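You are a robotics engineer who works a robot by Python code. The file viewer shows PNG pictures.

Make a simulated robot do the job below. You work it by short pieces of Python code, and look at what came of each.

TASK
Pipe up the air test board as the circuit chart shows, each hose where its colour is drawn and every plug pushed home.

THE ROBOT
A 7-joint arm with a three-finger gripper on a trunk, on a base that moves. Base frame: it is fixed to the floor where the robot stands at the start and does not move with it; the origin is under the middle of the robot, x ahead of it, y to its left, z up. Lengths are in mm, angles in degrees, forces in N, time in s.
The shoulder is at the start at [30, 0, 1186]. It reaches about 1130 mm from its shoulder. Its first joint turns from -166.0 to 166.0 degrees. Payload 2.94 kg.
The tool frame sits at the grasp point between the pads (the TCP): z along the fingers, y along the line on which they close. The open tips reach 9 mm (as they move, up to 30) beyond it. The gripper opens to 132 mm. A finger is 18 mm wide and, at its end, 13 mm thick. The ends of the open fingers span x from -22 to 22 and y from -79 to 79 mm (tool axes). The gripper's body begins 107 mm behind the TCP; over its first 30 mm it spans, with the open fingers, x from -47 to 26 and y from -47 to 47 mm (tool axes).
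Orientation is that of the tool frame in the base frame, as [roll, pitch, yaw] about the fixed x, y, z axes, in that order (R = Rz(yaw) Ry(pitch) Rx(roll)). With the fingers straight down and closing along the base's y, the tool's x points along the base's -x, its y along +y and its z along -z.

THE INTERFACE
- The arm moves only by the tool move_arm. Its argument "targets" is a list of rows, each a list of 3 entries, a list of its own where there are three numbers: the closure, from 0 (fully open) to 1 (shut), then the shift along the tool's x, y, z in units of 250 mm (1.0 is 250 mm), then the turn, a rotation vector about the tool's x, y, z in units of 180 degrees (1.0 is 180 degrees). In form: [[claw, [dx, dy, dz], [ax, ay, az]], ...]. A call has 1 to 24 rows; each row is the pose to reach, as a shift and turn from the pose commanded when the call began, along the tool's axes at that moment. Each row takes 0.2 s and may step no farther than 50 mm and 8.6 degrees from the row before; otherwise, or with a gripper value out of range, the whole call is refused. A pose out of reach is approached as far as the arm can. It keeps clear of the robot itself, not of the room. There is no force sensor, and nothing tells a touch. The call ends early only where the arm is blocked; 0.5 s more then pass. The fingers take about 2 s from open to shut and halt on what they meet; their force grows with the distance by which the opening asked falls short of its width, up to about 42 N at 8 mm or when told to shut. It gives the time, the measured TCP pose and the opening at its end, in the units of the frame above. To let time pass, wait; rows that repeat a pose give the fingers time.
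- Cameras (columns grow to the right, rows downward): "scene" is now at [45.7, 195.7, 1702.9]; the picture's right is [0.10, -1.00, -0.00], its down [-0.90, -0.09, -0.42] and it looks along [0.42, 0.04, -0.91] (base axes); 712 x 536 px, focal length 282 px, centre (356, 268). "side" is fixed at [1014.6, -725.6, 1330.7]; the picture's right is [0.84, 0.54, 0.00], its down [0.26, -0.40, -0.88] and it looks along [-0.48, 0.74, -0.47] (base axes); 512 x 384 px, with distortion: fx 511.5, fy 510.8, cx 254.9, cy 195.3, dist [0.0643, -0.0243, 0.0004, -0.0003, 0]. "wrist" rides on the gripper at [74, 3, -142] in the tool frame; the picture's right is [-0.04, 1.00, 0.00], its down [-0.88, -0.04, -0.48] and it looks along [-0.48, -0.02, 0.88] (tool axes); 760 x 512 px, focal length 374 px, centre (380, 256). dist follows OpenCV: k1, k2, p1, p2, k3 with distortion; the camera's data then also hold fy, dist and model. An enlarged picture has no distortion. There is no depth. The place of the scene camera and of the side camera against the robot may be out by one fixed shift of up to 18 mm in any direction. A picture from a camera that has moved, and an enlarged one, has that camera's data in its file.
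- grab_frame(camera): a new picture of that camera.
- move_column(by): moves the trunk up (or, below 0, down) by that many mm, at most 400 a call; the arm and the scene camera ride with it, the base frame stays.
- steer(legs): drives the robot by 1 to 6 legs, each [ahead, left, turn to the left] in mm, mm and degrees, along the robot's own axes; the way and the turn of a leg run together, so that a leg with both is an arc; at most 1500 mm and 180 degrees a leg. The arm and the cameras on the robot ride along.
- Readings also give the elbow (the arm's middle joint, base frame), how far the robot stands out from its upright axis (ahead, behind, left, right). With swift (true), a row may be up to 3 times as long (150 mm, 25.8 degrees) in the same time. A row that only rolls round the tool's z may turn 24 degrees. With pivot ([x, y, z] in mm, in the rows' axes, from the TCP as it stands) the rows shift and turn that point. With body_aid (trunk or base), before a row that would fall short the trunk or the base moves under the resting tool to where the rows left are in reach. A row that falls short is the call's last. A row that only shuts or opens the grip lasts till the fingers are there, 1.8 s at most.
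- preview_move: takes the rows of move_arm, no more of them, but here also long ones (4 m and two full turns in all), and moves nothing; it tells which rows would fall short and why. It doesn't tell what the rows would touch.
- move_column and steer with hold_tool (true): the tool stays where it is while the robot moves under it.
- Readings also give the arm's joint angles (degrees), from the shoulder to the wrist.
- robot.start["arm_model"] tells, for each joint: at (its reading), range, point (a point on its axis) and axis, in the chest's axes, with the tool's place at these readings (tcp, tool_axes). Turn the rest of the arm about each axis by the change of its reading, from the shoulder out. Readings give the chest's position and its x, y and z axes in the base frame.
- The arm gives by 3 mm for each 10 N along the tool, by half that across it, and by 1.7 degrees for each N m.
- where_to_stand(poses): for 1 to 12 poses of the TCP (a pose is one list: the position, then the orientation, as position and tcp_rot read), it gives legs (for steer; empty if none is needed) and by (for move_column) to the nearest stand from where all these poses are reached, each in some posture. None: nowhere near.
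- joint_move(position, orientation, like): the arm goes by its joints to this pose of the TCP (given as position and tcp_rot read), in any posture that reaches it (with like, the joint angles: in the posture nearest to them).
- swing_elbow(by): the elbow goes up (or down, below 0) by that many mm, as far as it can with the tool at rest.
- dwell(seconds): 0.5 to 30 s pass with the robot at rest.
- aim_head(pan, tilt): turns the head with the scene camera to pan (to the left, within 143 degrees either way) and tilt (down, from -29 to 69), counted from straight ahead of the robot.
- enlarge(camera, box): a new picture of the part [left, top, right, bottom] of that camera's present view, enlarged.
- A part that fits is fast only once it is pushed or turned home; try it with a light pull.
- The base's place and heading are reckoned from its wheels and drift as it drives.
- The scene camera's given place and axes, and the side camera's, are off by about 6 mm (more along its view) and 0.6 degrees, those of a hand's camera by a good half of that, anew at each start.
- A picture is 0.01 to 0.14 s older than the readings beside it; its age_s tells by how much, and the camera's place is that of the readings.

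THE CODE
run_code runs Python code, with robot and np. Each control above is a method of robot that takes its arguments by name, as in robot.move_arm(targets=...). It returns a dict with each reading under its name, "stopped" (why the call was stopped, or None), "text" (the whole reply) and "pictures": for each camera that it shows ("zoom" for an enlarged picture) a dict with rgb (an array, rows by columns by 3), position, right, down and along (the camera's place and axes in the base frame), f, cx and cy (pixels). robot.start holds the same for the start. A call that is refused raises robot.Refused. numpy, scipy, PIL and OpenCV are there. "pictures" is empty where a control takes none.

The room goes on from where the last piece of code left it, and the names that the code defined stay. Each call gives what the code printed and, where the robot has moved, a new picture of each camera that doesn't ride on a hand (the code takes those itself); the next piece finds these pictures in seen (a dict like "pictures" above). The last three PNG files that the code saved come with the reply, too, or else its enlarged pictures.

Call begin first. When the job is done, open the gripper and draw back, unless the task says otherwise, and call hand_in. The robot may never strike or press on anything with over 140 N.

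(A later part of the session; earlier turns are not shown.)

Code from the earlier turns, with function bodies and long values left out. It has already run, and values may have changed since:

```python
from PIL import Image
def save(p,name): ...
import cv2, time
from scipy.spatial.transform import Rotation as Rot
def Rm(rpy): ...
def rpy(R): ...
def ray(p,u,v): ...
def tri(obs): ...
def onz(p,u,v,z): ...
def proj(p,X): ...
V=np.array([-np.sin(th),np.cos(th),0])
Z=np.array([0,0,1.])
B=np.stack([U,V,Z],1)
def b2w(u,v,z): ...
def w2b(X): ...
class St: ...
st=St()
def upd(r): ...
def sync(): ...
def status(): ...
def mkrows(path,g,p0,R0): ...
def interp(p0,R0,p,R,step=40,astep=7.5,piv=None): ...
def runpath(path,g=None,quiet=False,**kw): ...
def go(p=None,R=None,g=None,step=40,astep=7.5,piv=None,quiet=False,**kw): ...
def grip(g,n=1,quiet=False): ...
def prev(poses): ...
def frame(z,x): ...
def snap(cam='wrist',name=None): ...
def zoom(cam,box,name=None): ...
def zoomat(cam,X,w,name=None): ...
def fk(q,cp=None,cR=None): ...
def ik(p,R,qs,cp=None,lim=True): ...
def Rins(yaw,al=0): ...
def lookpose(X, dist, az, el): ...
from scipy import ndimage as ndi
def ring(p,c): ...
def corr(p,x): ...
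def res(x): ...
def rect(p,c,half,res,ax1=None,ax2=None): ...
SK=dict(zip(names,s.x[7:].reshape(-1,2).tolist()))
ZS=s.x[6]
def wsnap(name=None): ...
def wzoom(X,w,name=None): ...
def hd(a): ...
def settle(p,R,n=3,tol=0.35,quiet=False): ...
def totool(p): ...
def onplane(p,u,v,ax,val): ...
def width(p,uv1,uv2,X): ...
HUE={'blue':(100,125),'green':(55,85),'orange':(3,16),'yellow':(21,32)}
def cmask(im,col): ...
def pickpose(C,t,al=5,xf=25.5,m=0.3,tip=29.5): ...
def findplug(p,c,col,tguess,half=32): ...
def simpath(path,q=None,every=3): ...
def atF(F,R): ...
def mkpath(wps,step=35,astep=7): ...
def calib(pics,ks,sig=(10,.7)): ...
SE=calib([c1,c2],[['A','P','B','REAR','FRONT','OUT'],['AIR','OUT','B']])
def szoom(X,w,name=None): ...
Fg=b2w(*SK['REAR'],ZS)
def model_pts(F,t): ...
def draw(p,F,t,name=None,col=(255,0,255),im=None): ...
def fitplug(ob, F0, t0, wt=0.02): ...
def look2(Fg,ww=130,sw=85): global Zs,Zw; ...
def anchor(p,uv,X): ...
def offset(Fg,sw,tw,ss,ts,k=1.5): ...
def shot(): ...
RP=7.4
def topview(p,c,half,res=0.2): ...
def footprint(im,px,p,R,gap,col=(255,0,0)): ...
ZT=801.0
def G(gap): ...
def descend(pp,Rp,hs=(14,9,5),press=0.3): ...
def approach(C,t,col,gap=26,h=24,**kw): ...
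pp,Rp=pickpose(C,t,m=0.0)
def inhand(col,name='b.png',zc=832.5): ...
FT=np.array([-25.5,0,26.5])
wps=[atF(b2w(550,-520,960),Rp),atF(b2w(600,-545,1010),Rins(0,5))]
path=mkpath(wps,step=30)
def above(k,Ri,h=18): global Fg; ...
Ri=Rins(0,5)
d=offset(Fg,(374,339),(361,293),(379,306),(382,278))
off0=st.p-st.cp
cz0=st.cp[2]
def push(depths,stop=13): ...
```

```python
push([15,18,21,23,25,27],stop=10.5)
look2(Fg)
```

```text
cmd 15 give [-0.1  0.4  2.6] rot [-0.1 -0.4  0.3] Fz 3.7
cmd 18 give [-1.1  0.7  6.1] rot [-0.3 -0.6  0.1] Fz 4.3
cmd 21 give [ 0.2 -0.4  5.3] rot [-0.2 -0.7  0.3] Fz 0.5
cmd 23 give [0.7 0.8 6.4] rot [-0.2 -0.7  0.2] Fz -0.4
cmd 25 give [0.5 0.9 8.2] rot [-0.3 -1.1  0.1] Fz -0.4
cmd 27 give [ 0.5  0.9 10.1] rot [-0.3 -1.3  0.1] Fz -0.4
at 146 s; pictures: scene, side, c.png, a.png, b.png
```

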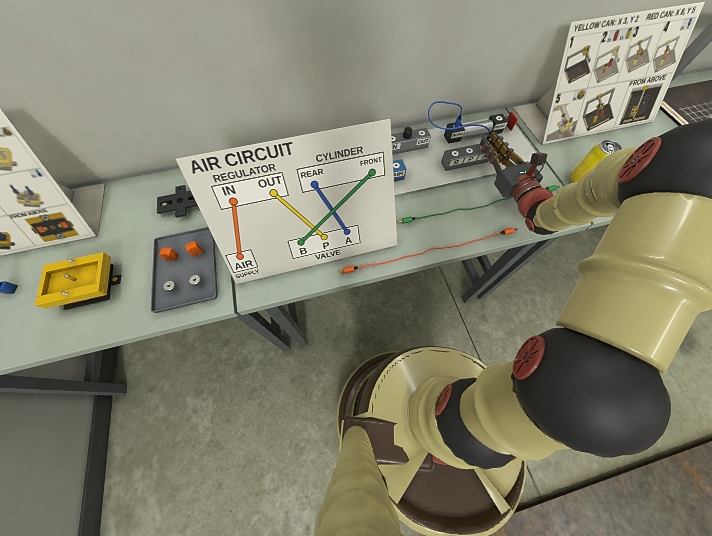

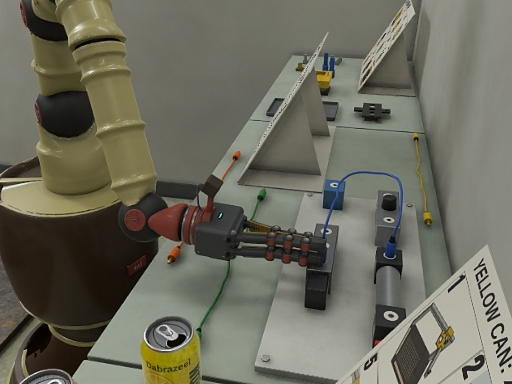

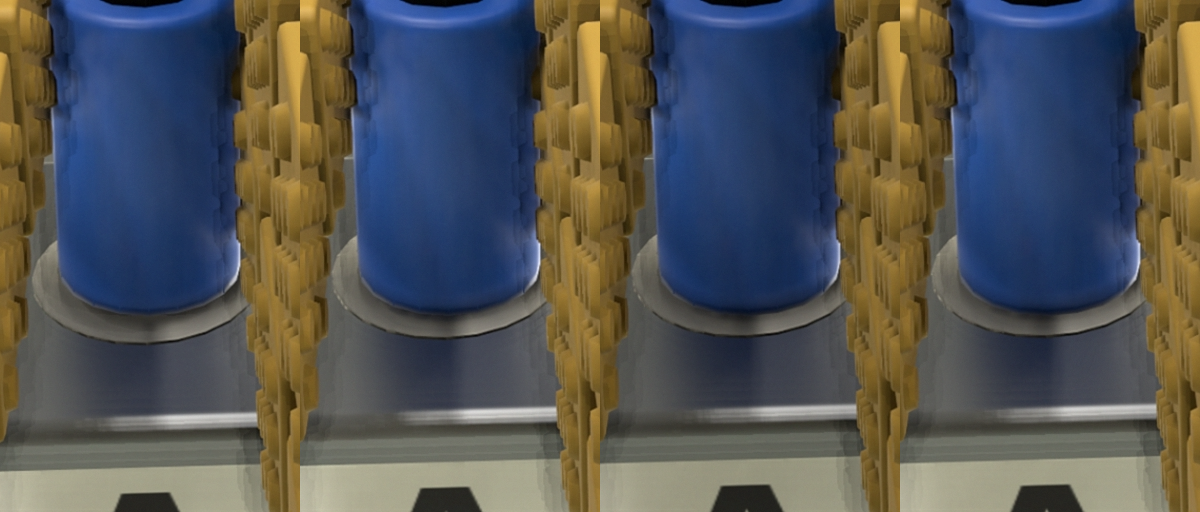

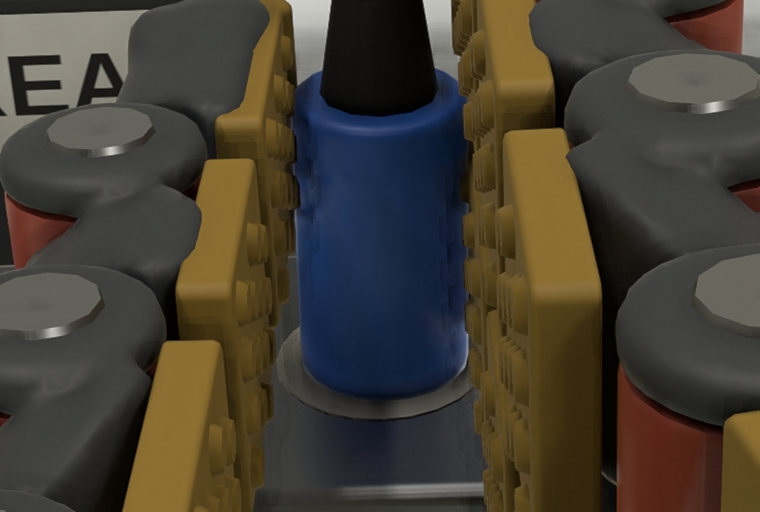

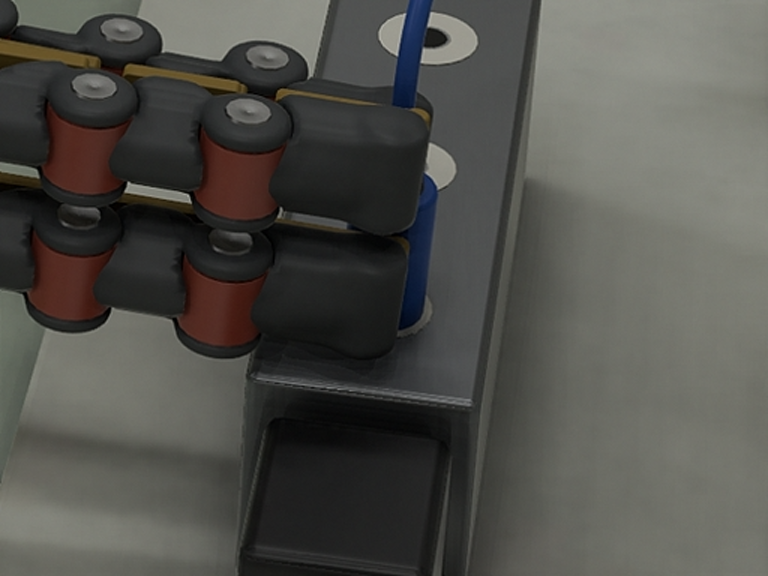

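```python
def release(back=45,gap=25):
    ims=[]
    def sh(): ims.append(zoom('wrist',[320,225,440,306])['rgb'][:,230:530])
    e=(st.p-st.cp-off0)[2]
    go(st.cp+e*Z,quiet=True);z0=st.p[2];sh()
    go(st.cp+3.5*Z,quiet=True);print('pull: rose',round(st.p[2]-z0,1),'give',w2b(st.p-st.cp-off0).round(1));sh()
    go(st.cp-5.5*Z,quiet=True);go(st.cp+2*Z,quiet=True)
    grip(G(gap),1,quiet=True);sh()
    Image.fromarray(np.clip(np.hstack(ims)*1.4,0,255).astype('uint8')).save('c.png')
    h=st.cR[:,2]*[1,1,0];h/=np.linalg.norm(h)
    go(st.cp+3*Z-back*h,step=15)
    look2(Fg,sw=70)
release()
```

```text
pull: rose 0.2 give [ 1.1  1.  -2.9]
t 149.5 tcp(b) [ 590.87 -366.14  887.2 ] err(b) [-1.37  5.66  0.5 ] rerr(b) [-0.05 -0.2  -0.1 ] gap 25.4 J [30.0, 7.3, 46.3, 99.0, 124.8, 68.5, 22.1] elb [ 177.62 -188.53 1258.  ] stop None
at 149 s; pictures: scene, side, c.png, a.png, b.png
```

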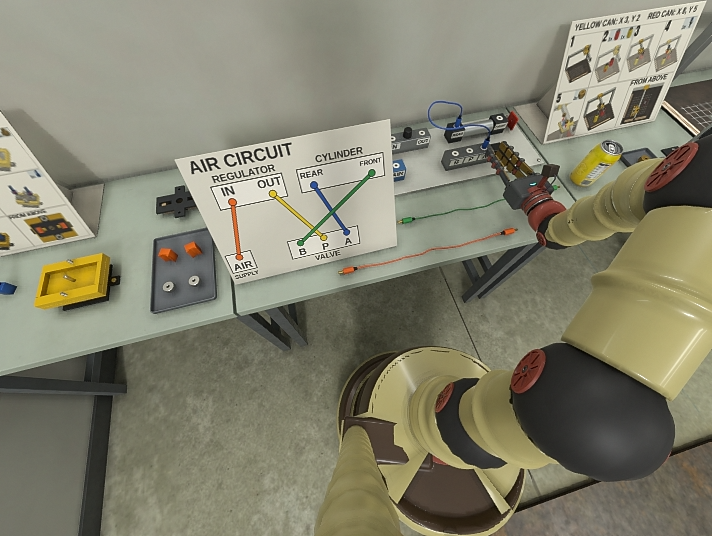

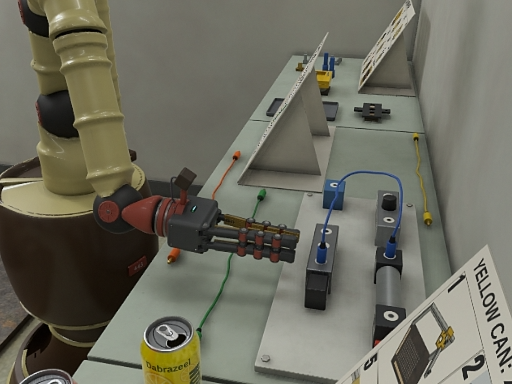

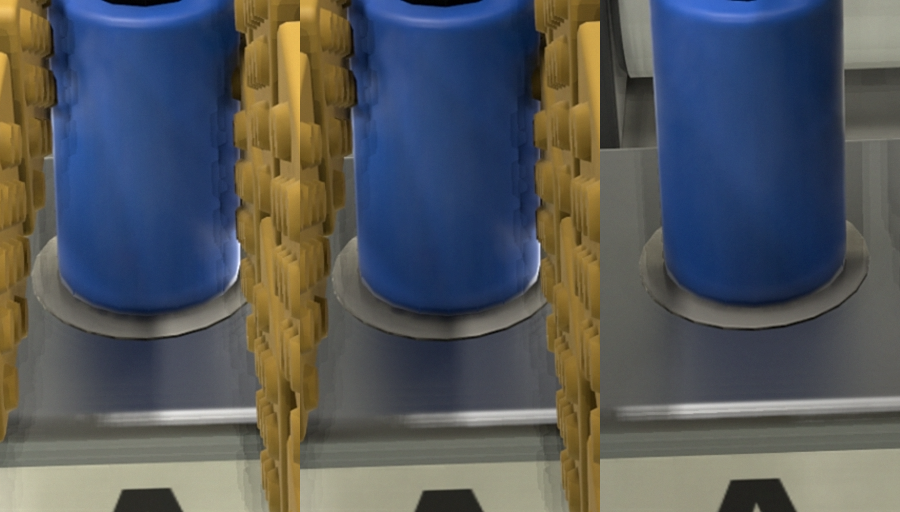

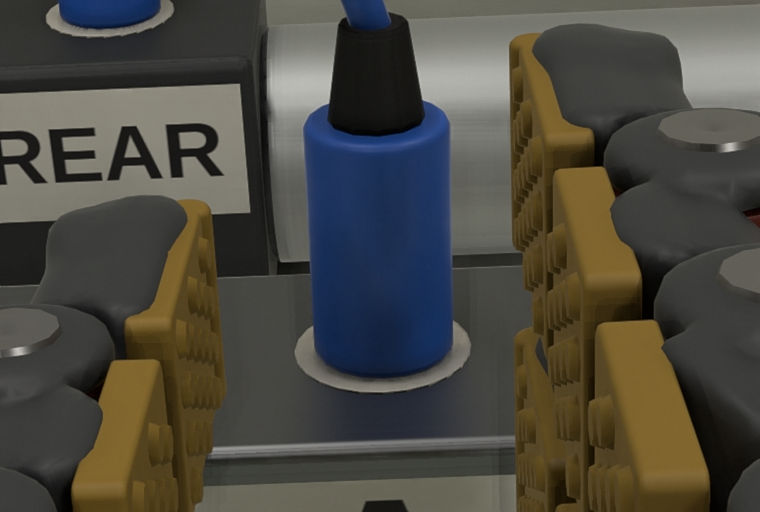

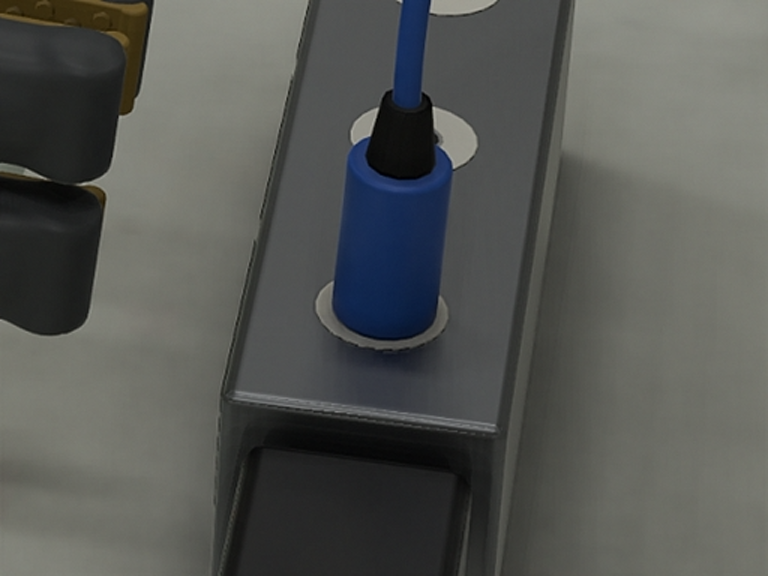

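```python
FT=np.array([-26.,0,26.5])
wps=[atF(b2w(570,-380,930),Ri),atF(b2w(500,-470,930),frame(-Z,V))]
runpath(mkpath(wps),g=G(26))
C=b2w(502,-528,ZT+RP);t=-V
Za=wzoom(C,240);C,t=findplug(Za,C,'green',t)
C,t=approach(C,t,'green')
pp,Rp=pickpose(C,t,m=0.0,xf=26)
descend(pp,Rp,press=0.8)
f=inhand('green');status()
```

```text
t 154.5 tcp(b) [ 499.6  -437.93  954.  ] err(b) [-0.4   6.07 -2.5 ] rerr(b) [-0.2 -0.  -0. ] gap 25.6 J [22.1, 16.8, 17.4, 73.7, 0.0, 71.6, 47.8] elb [ 194.55 -159.5  1314.5 ] stop None
plug centre [ 500.15 -525.38  808.4 ] heading -90.0 size 28.8 14.1
plug centre [ 498.9  -525.61  808.4 ] heading -90.0 size 9.8 9.0
descended: miss [ 1.48 -0.62 -0.21] offs [-0.85  4.61 -2.2 ] now [ 0.63  3.98 -1.61]
plug centre [ 495.03 -539.46  808.4 ] heading 0.0 size 14.2 11.1
F in tool [-26.18   7.8   26.47] [ 0.  1. -0.]
t 159.7 tcp(b) [ 500.38 -511.04  832.1 ] err(b) [ 0.63  3.98 -1.61] rerr(b) [ 0.    0.1  -0.21] gap 25.6 J [25.0, 24.5, 22.0, 72.1, -4.2, 57.7, 47.0] elb [ 226.54 -215.69 1264.5 ] stop None
at 160 s; pictures: scene, side, a.png, b.png
```

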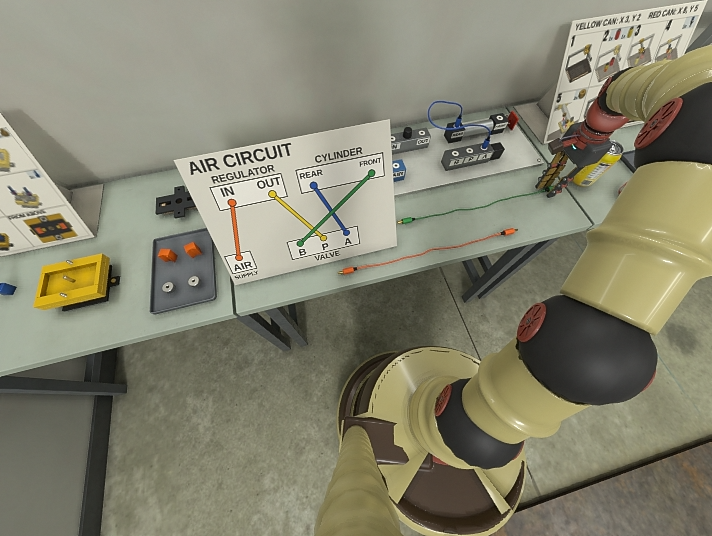

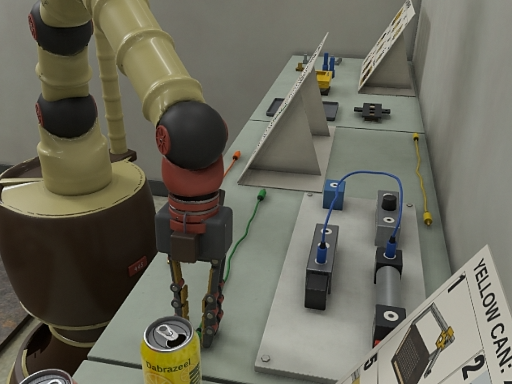

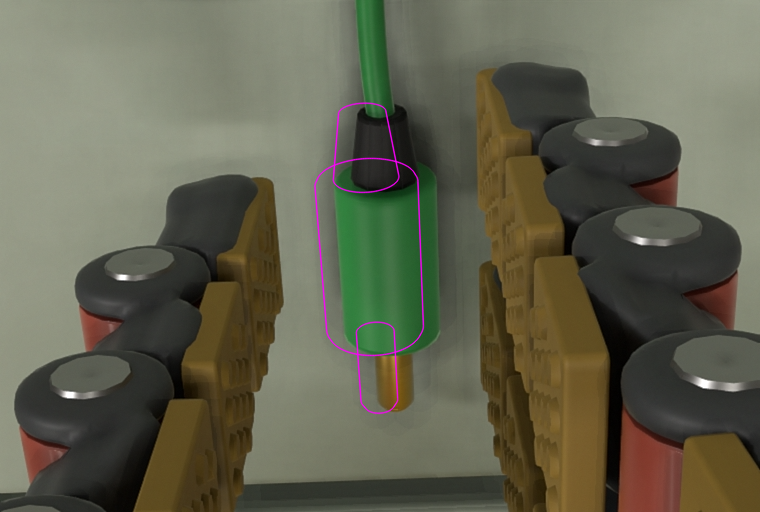

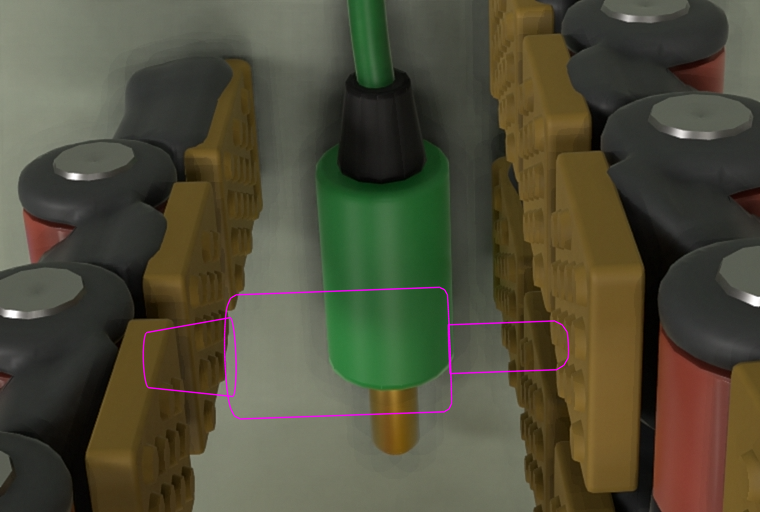

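```python
SAT={'blue':100,'green':68,'orange':100,'yellow':130}
def cmask(im,col):
    h=cv2.cvtColor(im,cv2.COLOR_RGB2HSV);lo,hi=HUE[col]
    return ((h[...,0]>=lo)&(h[...,0]<=hi)&(h[...,1]>SAT[col])&(h[...,2]>25)).astype('uint8')
f=inhand('green','a.png')
if abs(f[0]+26.2)>0.7 or abs(f[1])>2: go(st.cp+(-26.2-f[0])*t+f[1]*st.R[:,1])
go(st.cp-0.7*Z)
grip(1.0,2)
go(st.cp+25*Z)
Zf=wzoom(st.p+st.R@np.array([-13,0,26]),150,'b.png')
```

```text
plug centre [ 501.17 -527.06  808.4 ] heading -90.0 size 29.8 14.8
F in tool [-26.8    0.94  26.54] [-1.    0.    0.09]
t 160.1 tcp(b) [ 500.12 -511.16  831.6 ] err(b) [ 0.37  3.87 -1.41] rerr(b) [ 0.    0.1  -0.21] gap 25.6 J [25.0, 24.5, 22.0, 72.1, -4.2, 57.6, 47.0] elb [ 226.54 -215.69 1264.5 ] stop None
t 161.5 tcp(b) [ 499.94 -511.09  831.6 ] err(b) [ 0.18  3.94 -1.41] rerr(b) [ 0.1   0.1  -0.21] gap 14.7 J [25.1, 24.6, 22.0, 72.1, -4.1, 57.7, 47.0] elb [ 226.54 -215.69 1264.5 ] stop None
t 162.2 tcp(b) [ 499.68 -510.35  854.6 ] err(b) [-0.08  4.67 -3.41] rerr(b) [ 0.1   0.2  -0.22] gap 14.7 J [25.1, 23.8, 20.9, 71.5, -4.0, 60.2, 46.7] elb [ 221.7  -206.86 1272.8 ] stop None
at 162 s; pictures: scene, side, a.png, b.png
```

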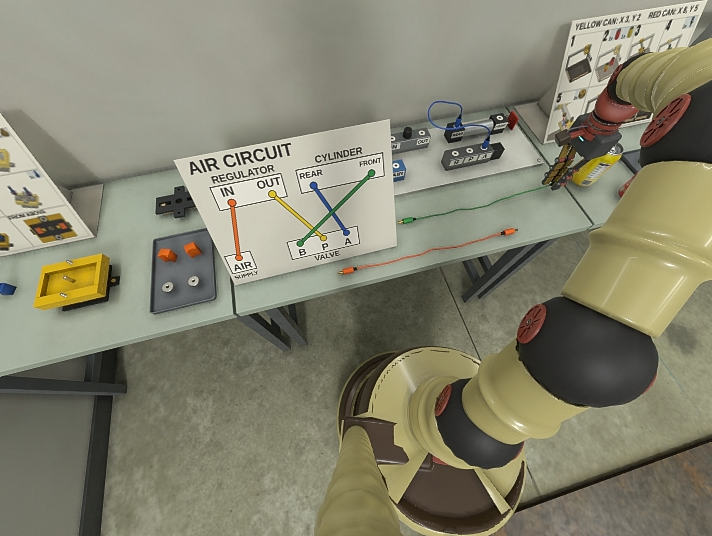

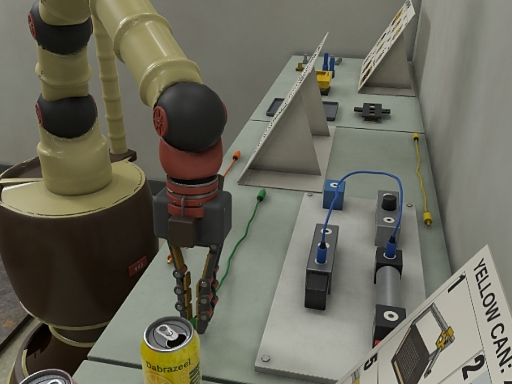

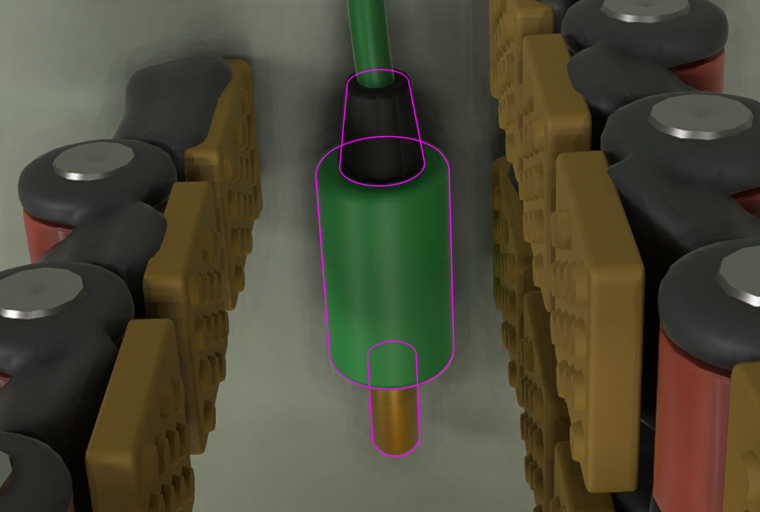

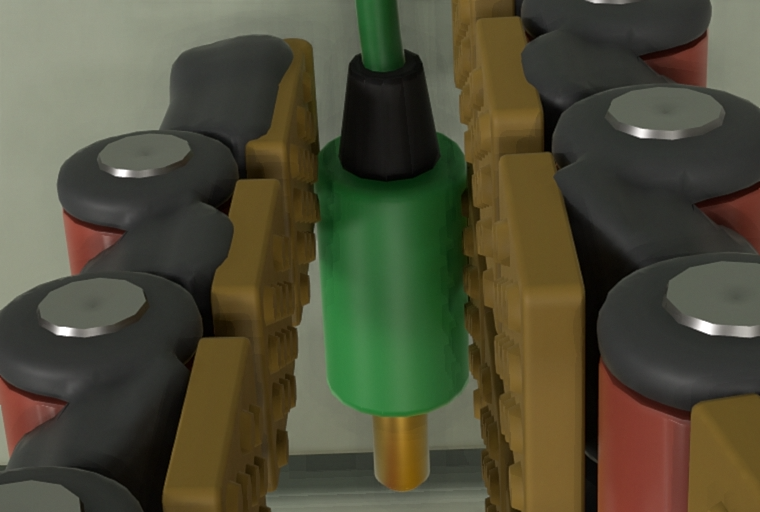

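```python
FT=np.array([-28.,0,26.5])
wps=[atF(b2w(500,-525,970),Rp),atF(b2w(520,-520,1050),Rins(0,5))]
runpath(mkpath(wps,step=25))
snap('scene','a.png');snap('side','b.png')
runpath(mkpath([atF(b2w(660,-490,990),Rins(0,5))],step=25))
W=wsnap('c.png')
```

```text
t 167.5 tcp(b) [ 494.87 -514.12 1078.2 ] err(b) [-1.17  5.88 -2.  ] rerr(b) [-0.18 -0.    0.21] gap 14.7 J [48.2, 6.3, 28.1, 92.8, 99.3, 70.0, 51.8] elb [  98.16 -184.3  1321.7 ] stop None
t 170.4 tcp(b) [ 636.67 -484.16 1019.  ] err(b) [ 0.63  5.84 -1.2 ] rerr(b) [-0.12 -0.    0.11] gap 14.7 J [34.1, 14.2, 30.1, 86.7, 111.3, 60.5, 44.6] elb [ 168.65 -204.73 1287.5 ] stop None
at 171 s; pictures: scene, side, a.png, b.png, c.png
```

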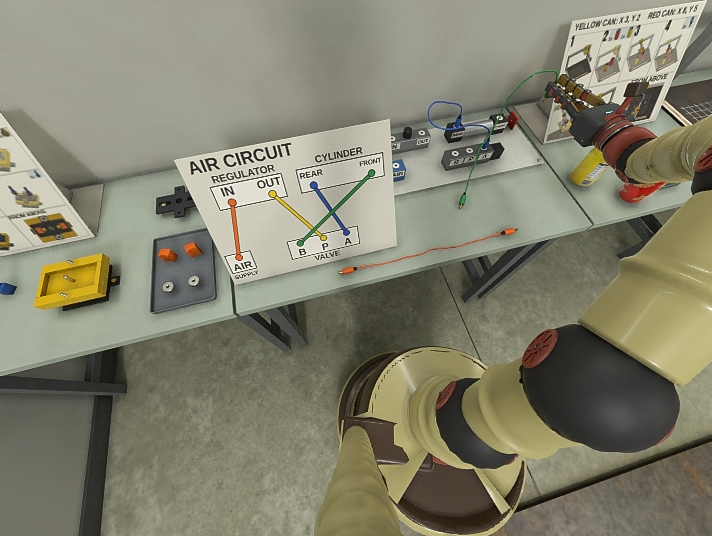

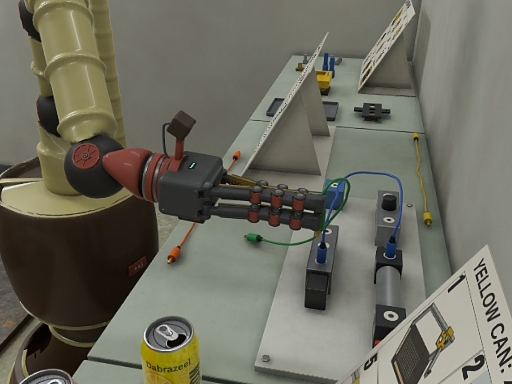

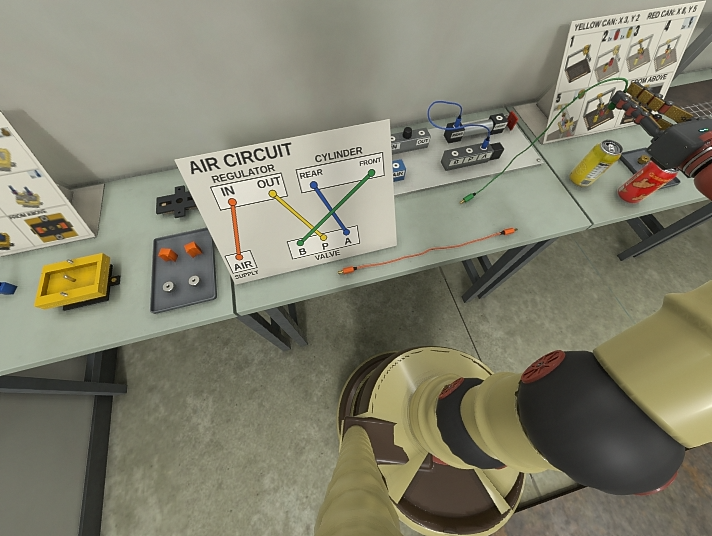

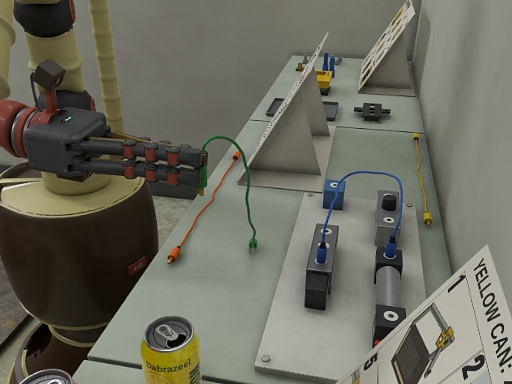

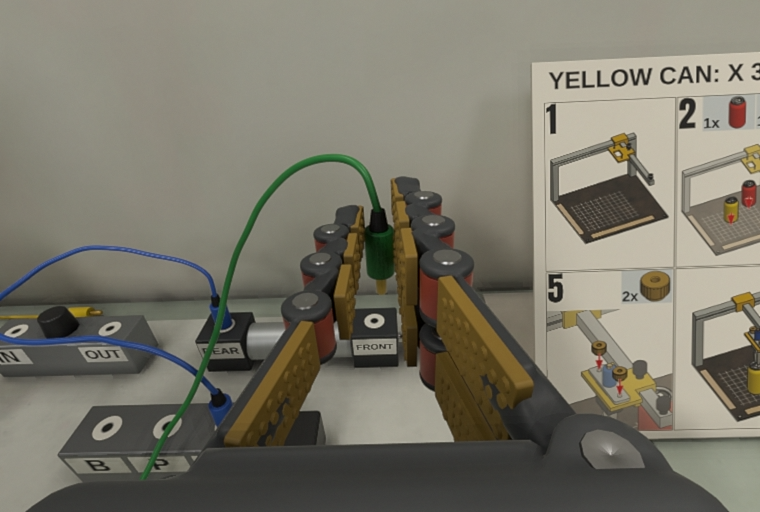

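```python
Ri=Rins(0,5)
runpath(mkpath([atF(b2w(750,-476,950),Ri)],step=25))
above('FRONT',Ri);W=wsnap('c.png')
```

```text
t 174.6 tcp(b) [ 726.59 -472.53  977.1 ] err(b) [ 0.55  3.47 -3.1 ] rerr(b) [-0.12  0.2   0.01] gap 14.7 J [26.7, 22.7, 29.8, 78.6, 117.6, 55.5, 41.8] elb [ 227.01 -223.65 1247.1 ] stop None
t 177.1 tcp(b) [ 739.57 -472.32  902.7 ] err(b) [-0.49  3.47 -2.61] rerr(b) [-0.13  0.1   0.01] gap 14.7 J [25.9, 28.8, 32.6, 75.4, 121.7, 57.8, 35.5] elb [ 248.42 -241.27 1203.7 ] stop None
F [-0.76 -0.39 17.42]
at 178 s; pictures: scene, side, a.png, b.png, c.png
```

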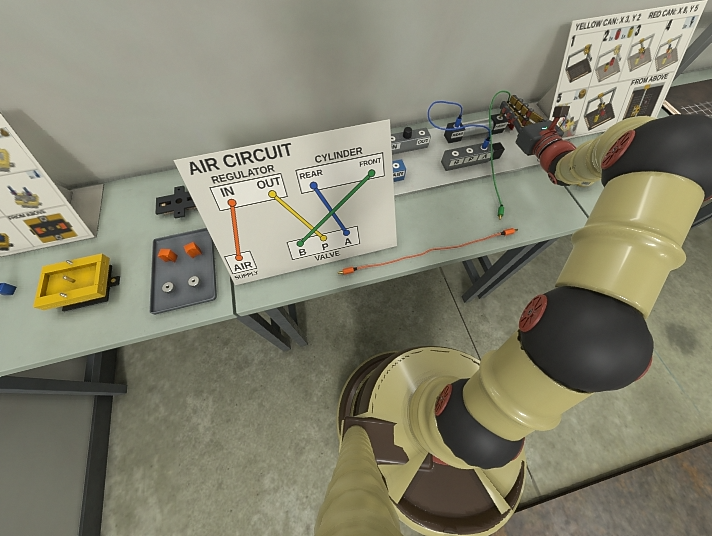

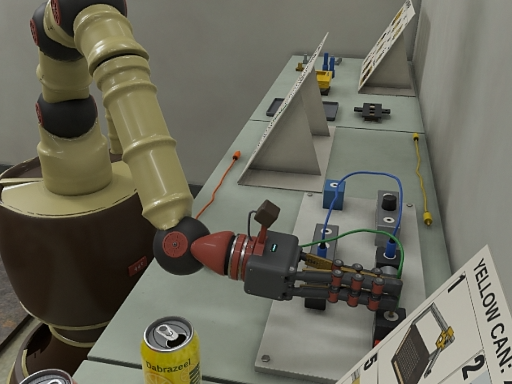

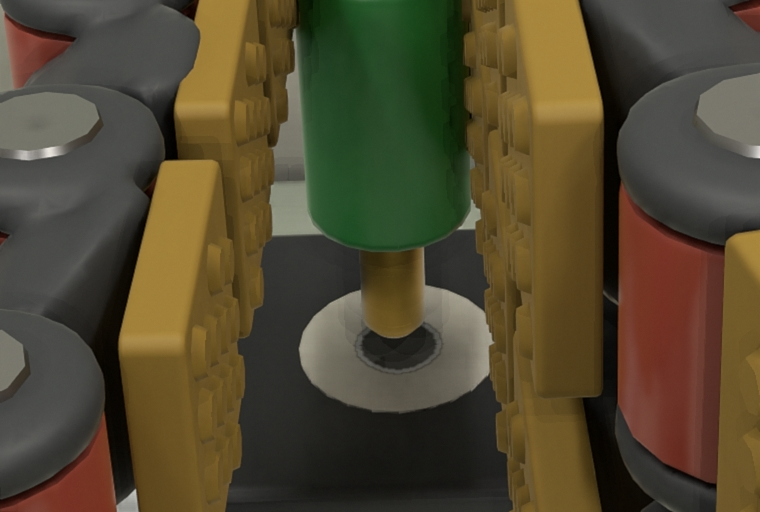

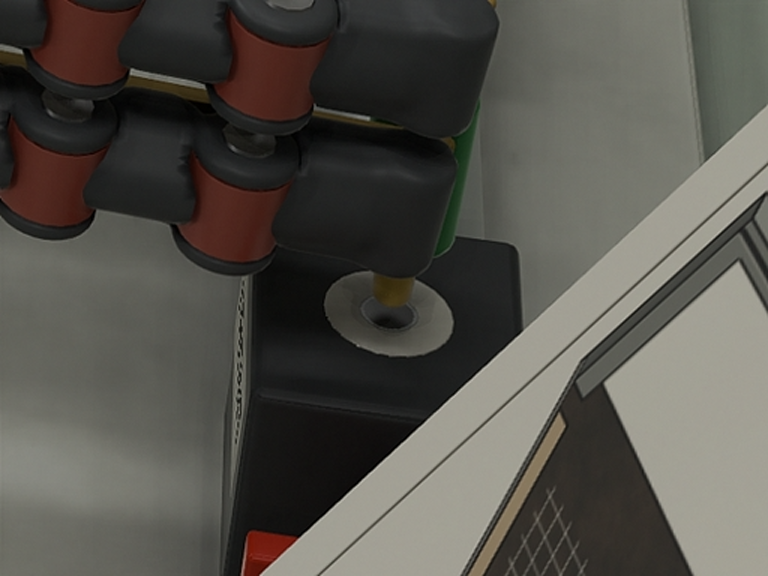

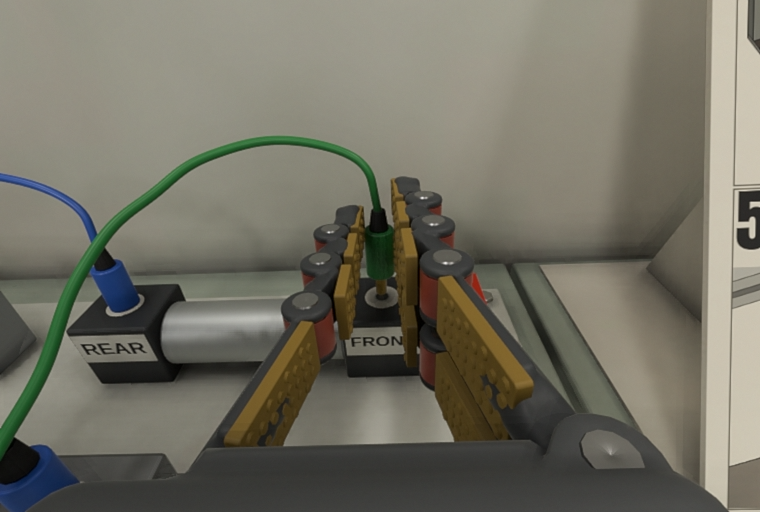

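```python
d=offset(Fg,(398,345),(393,308),(389,313),(394,290))
go(st.cp-d*[1,1,0]-(d[2]-4)*Z)
off0=st.p-st.cp; cz0=st.cp[2]
push([3,6,9,12,15,18,21,23,25,27],stop=10.5)
look2(Fg)
```

```text
tip ball rel. to port [0.22 0.29 4.29] [0.03, 0.03]
t 178.8 tcp(b) [ 739.69 -472.58  902.3 ] err(b) [-0.16  3.5  -2.72] rerr(b) [-0.11  0.1   0.3 ] gap 14.7 J [25.9, 28.8, 32.6, 75.4, 121.7, 57.8, 35.5] elb [ 248.42 -241.27 1203.7 ] stop None
cmd 3 give [0.5 0.7 1.3] rot [-0.1  0.1  0.1] Fz 15.3
cmd 6 give [-0.2 -0.   2.4] rot [-0.1 -0.1  0.2] Fz 13.5
cmd 9 give [-0.4  0.9  1.9] rot [-0.2 -0.3  0. ] Fz 10.1
cmd 12 give [ 0.6 -1.4  3.1] rot [-0.2 -0.3  0.1] Fz 8.3
cmd 15 give [ 0.5 -1.3  5.6] rot [-0.4 -0.4  0.1] Fz 7.8
cmd 18 give [-0.1  0.9  7.3] rot [-0.3 -0.5  0.2] Fz 6.6
cmd 21 give [0.3 0.1 7.6] rot [-0.4 -0.8  0.1] Fz 4.0
cmd 23 give [-0.4 -0.5  6.6] rot [-0.4 -0.7  0. ] Fz 1.0
cmd 25 give [-0.5 -0.5  8.5] rot [-0.4 -0.8  0. ] Fz 0.9
cmd 27 give [-0.5 -0.5 10.5] rot [-0.5 -0.8  0. ] Fz 0.9
at 184 s; pictures: scene, side, c.png, a.png, b.png
```

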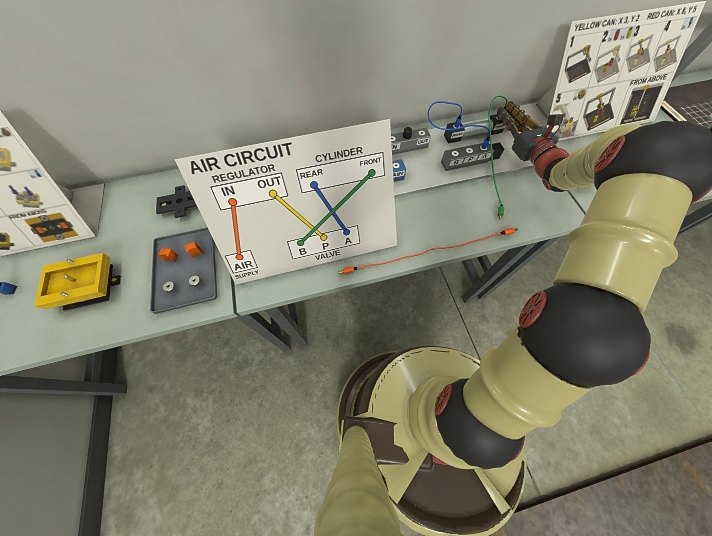

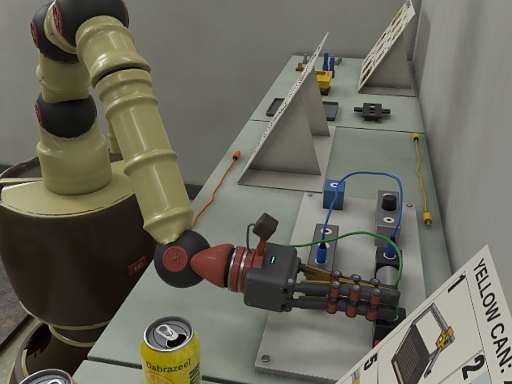

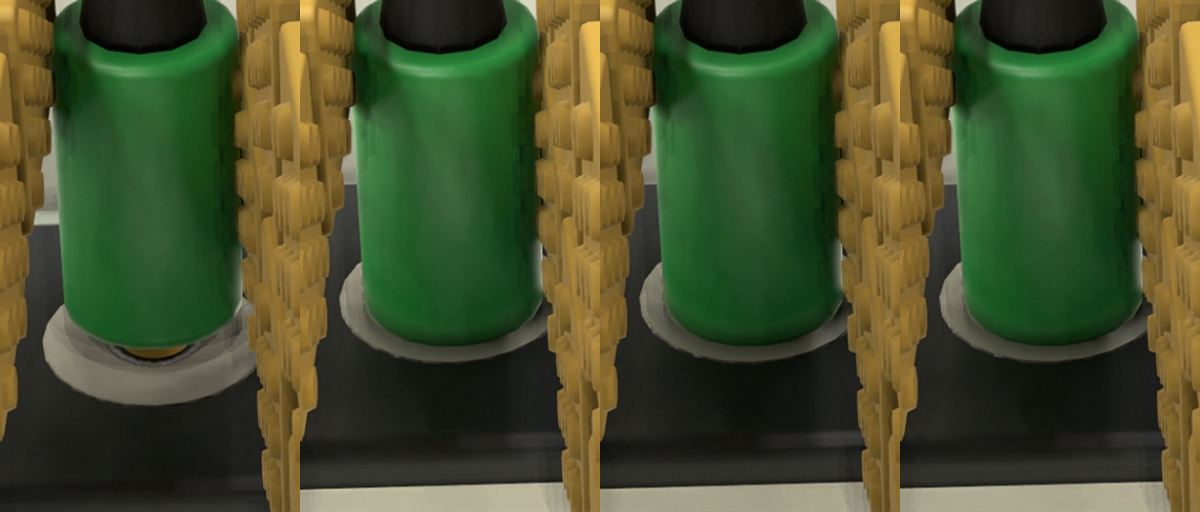

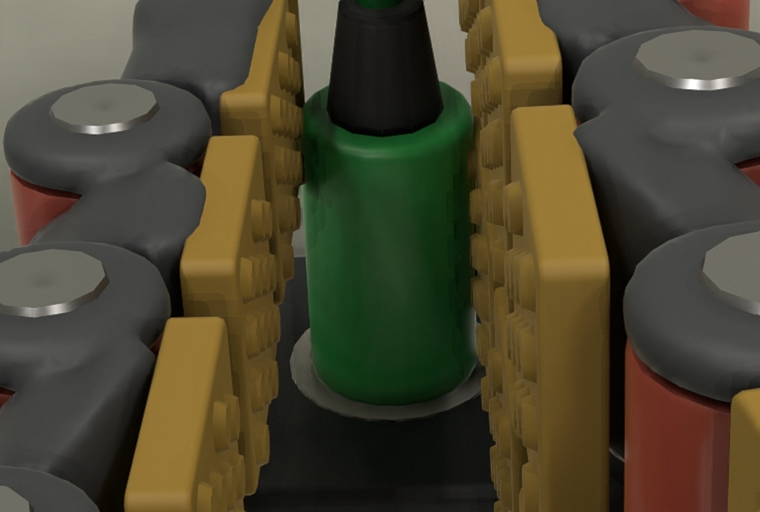

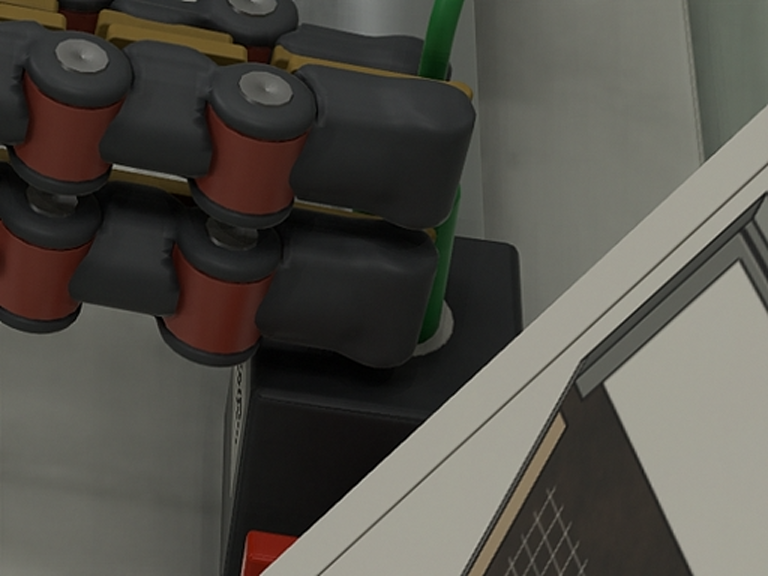

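```python
release()
runpath(mkpath([atF(b2w(600,-480,960),Ri)],step=25))
W=wsnap('c.png')
```

```text
pull: rose -0.5 give [ 0.4  0.5 -3.6]
t 188.2 tcp(b) [ 695.32 -472.05  890.7 ] err(b) [ 0.47  4.03 -0.82] rerr(b) [-0.26 -0.01 -0.09] gap 25.2 J [28.9, 25.4, 35.5, 79.9, 121.1, 61.5, 32.4] elb [ 229.8  -246.65 1211.7 ] stop None
t 190.0 tcp(b) [ 574.66 -473.37  986.8 ] err(b) [-1.38  6.63 -3.4 ] rerr(b) [-0.26 -0.01 -0.09] gap 25.2 J [38.6, 10.0, 34.5, 92.6, 110.7, 65.5, 39.3] elb [ 145.75 -206.38 1288.4 ] stop None
at 190 s; pictures: scene, side, a.png, b.png, c.png
```

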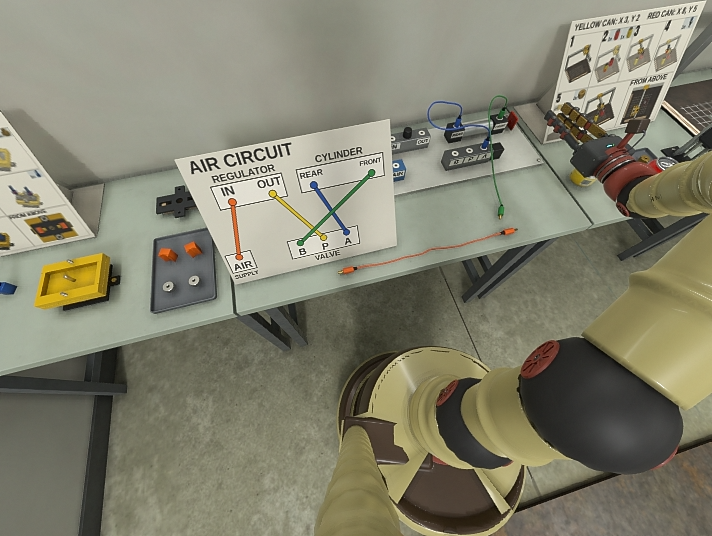

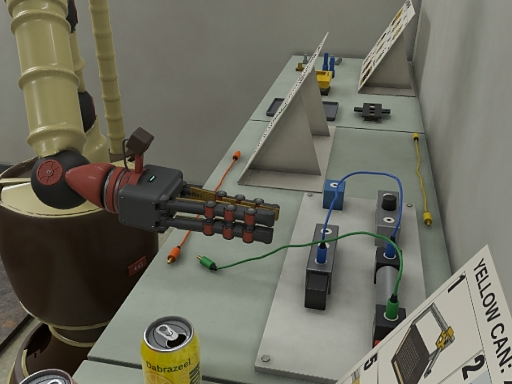

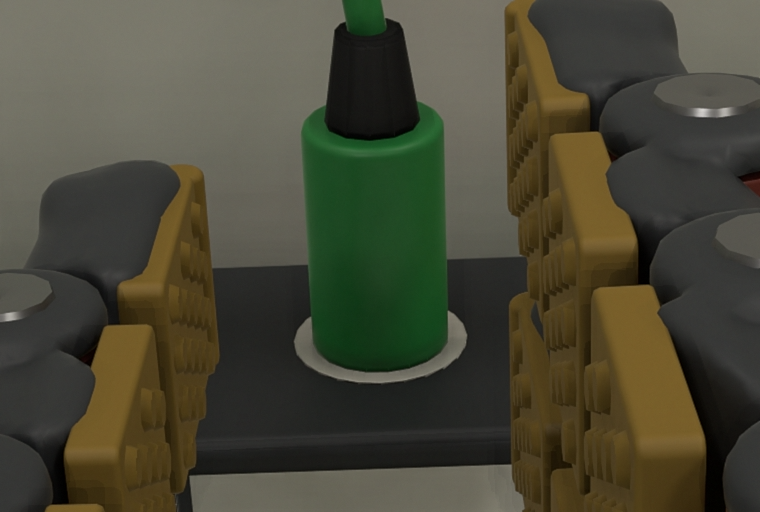

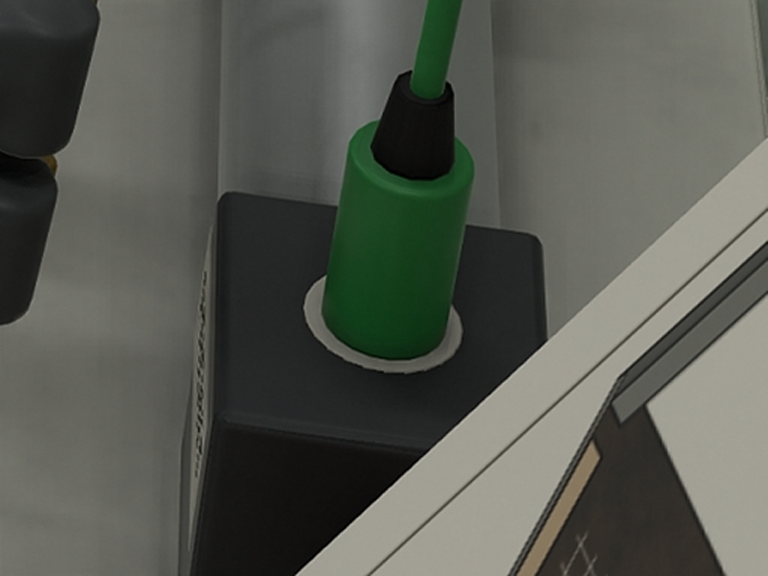

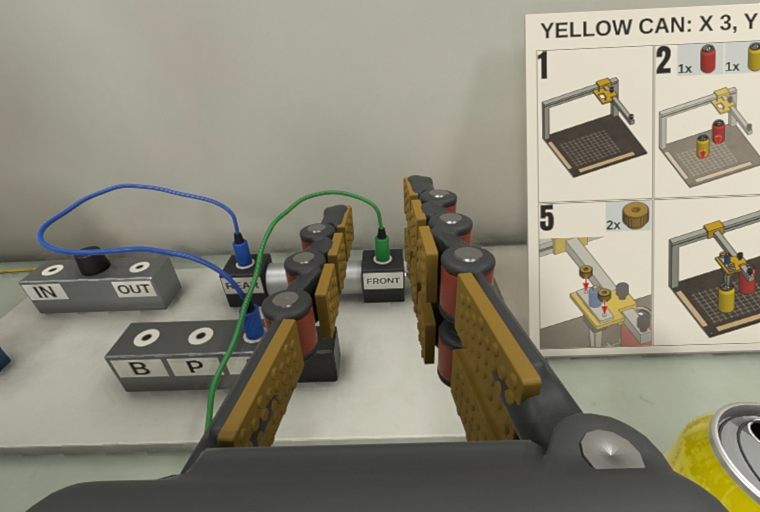

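```python
sc1=zoom('scene',[410,90,530,180])
CE=calib([sc1],[['P','B','OUT']],sig=(8,.6))
def hose3d(col,box,pics,tol=2.5,res=3):
    (u0,u1),(v0,v1),(z0,z1)=box
    g=np.stack(np.meshgrid(np.arange(u0,u1,res),np.arange(v0,v1,res),np.arange(z0,z1,res),indexing='ij'),-1).reshape(-1,3)
    X=g@B.T;ok=np.ones(len(X),bool)
    for p in pics:
        m=cmask(p['rgb'],col);dt=ndi.distance_transform_edt(1-m)
        idx=np.where(ok)[0];uv=proj(p,X[idx]);H,Wd=m.shape
        ins=(uv[:,0]>0)&(uv[:,0]<Wd-1)&(uv[:,1]>0)&(uv[:,1]<H-1)
        d=np.full(len(idx),99.);d[ins]=dt[uv[ins,1].astype(int),uv[ins,0].astype(int)]*np.linalg.norm(X[idx][ins]-p['position'],axis=1)/p['f']
        ok[idx[d>tol]]=False
    return g[ok]
def thin(P,r=18):
    out=[];P=P.copy()
    while len(P):
        n=np.linalg.norm(P-P[0],axis=1)<r;out.append(P[n].mean(0));P=P[~n]
    return np.array(out)
sd=corr(zoom('side',[290,150,440,262]),SE)
P=hose3d('blue',((600,830),(-400,-130),(890,1050)),[W,sd,corr(sc1,CE)])
print(thin(P).round(0))
```

```text
[-0.92  1.31  0.97  0.17  0.23  0.34] res mm [ 0.  -0.  -0.1  0.   0.  -0. ]
[[ 657. -321.  938.]
 [ 659. -303.  941.]
 [ 660. -285.  941.]
 [ 659. -265.  941.]
 [ 661. -365.  901.]
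 [ 662. -355.  917.]
 [ 665. -336.  927.]
 [ 666. -250.  936.]
 [ 671. -315.  929.]
 [ 671. -277.  932.]
 [ 675. -299.  930.]
 [ 678. -257.  927.]
 [ 678. -235.  929.]
 [ 682. -309.  922.]
 [ 682. -286.  925.]
 [ 685. -218.  932.]
 [ 683. -270.  924.]
 [ 684. -246.  922.]
 [ 684. -232.  923.]
 [ 698. -273.  968.]
 [ 700. -204.  935.]
 [ 712. -272.  967.]
 [ 718. -201.  936.]
 [ 729. -259.  961.]
 [ 736. -204.  938.]
 [ 753. -213.  941.]
 [ 760. -241.  948.]
 [ 766. -230.  943.]
 [ 767. -329.  899.]
 [ 771. -321.  916.]
 [ 773. -306.  924.]
 [ 773. -258.  939.]
 [ 774. -287.  929.]
 [ 774. -275.  933.]
 [ 773. -240.  940.]]
at 190 s; pictures: 383_zoom.png, 384_zoom.png
```

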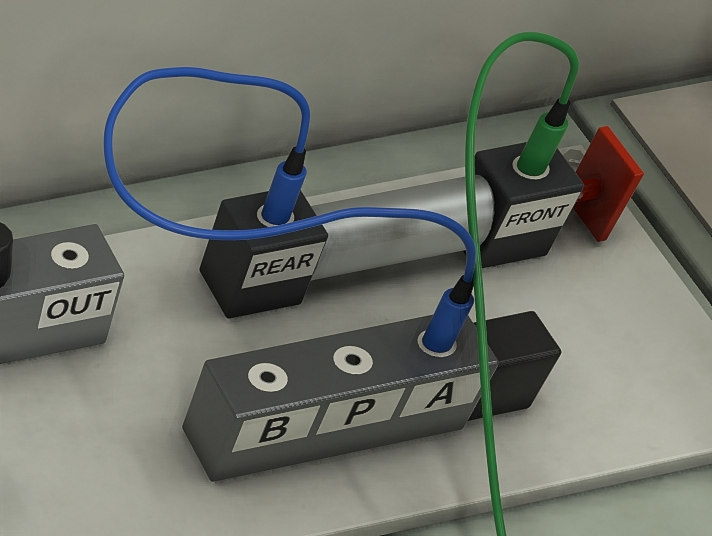

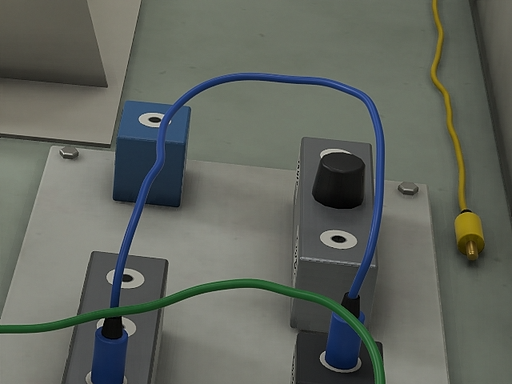

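```python
FT=np.array([0,0,29.])
Rh=Rins(5,3)
off=st.p-st.cp
def T(u,v,z,R=None): 
    R=Rh if R is None else R
    return atF(b2w(u,v,z)-off,R)
wps=[T(570,-400,1000),T(570,-225,980),T(600,-215,896),T(755,-218,896)]
runpath(mkpath(wps,step=30),g=0.97)
W=wsnap('a.png');zoom('side',[230,130,440,288],'b.png')
```

```text
t 194.6 tcp(b) [ 728.06 -223.26  898.9 ] err(b) [ 0.54  3.89 -2.02] rerr(b) [-0.25  0.17 -0.19] gap 4.9 J [8.3, 10.7, 44.4, 95.2, 141.8, 62.7, 17.6] elb [ 248.23 -130.53 1255.2 ] stop None
at 195 s; pictures: scene, side, a.png, b.png
```

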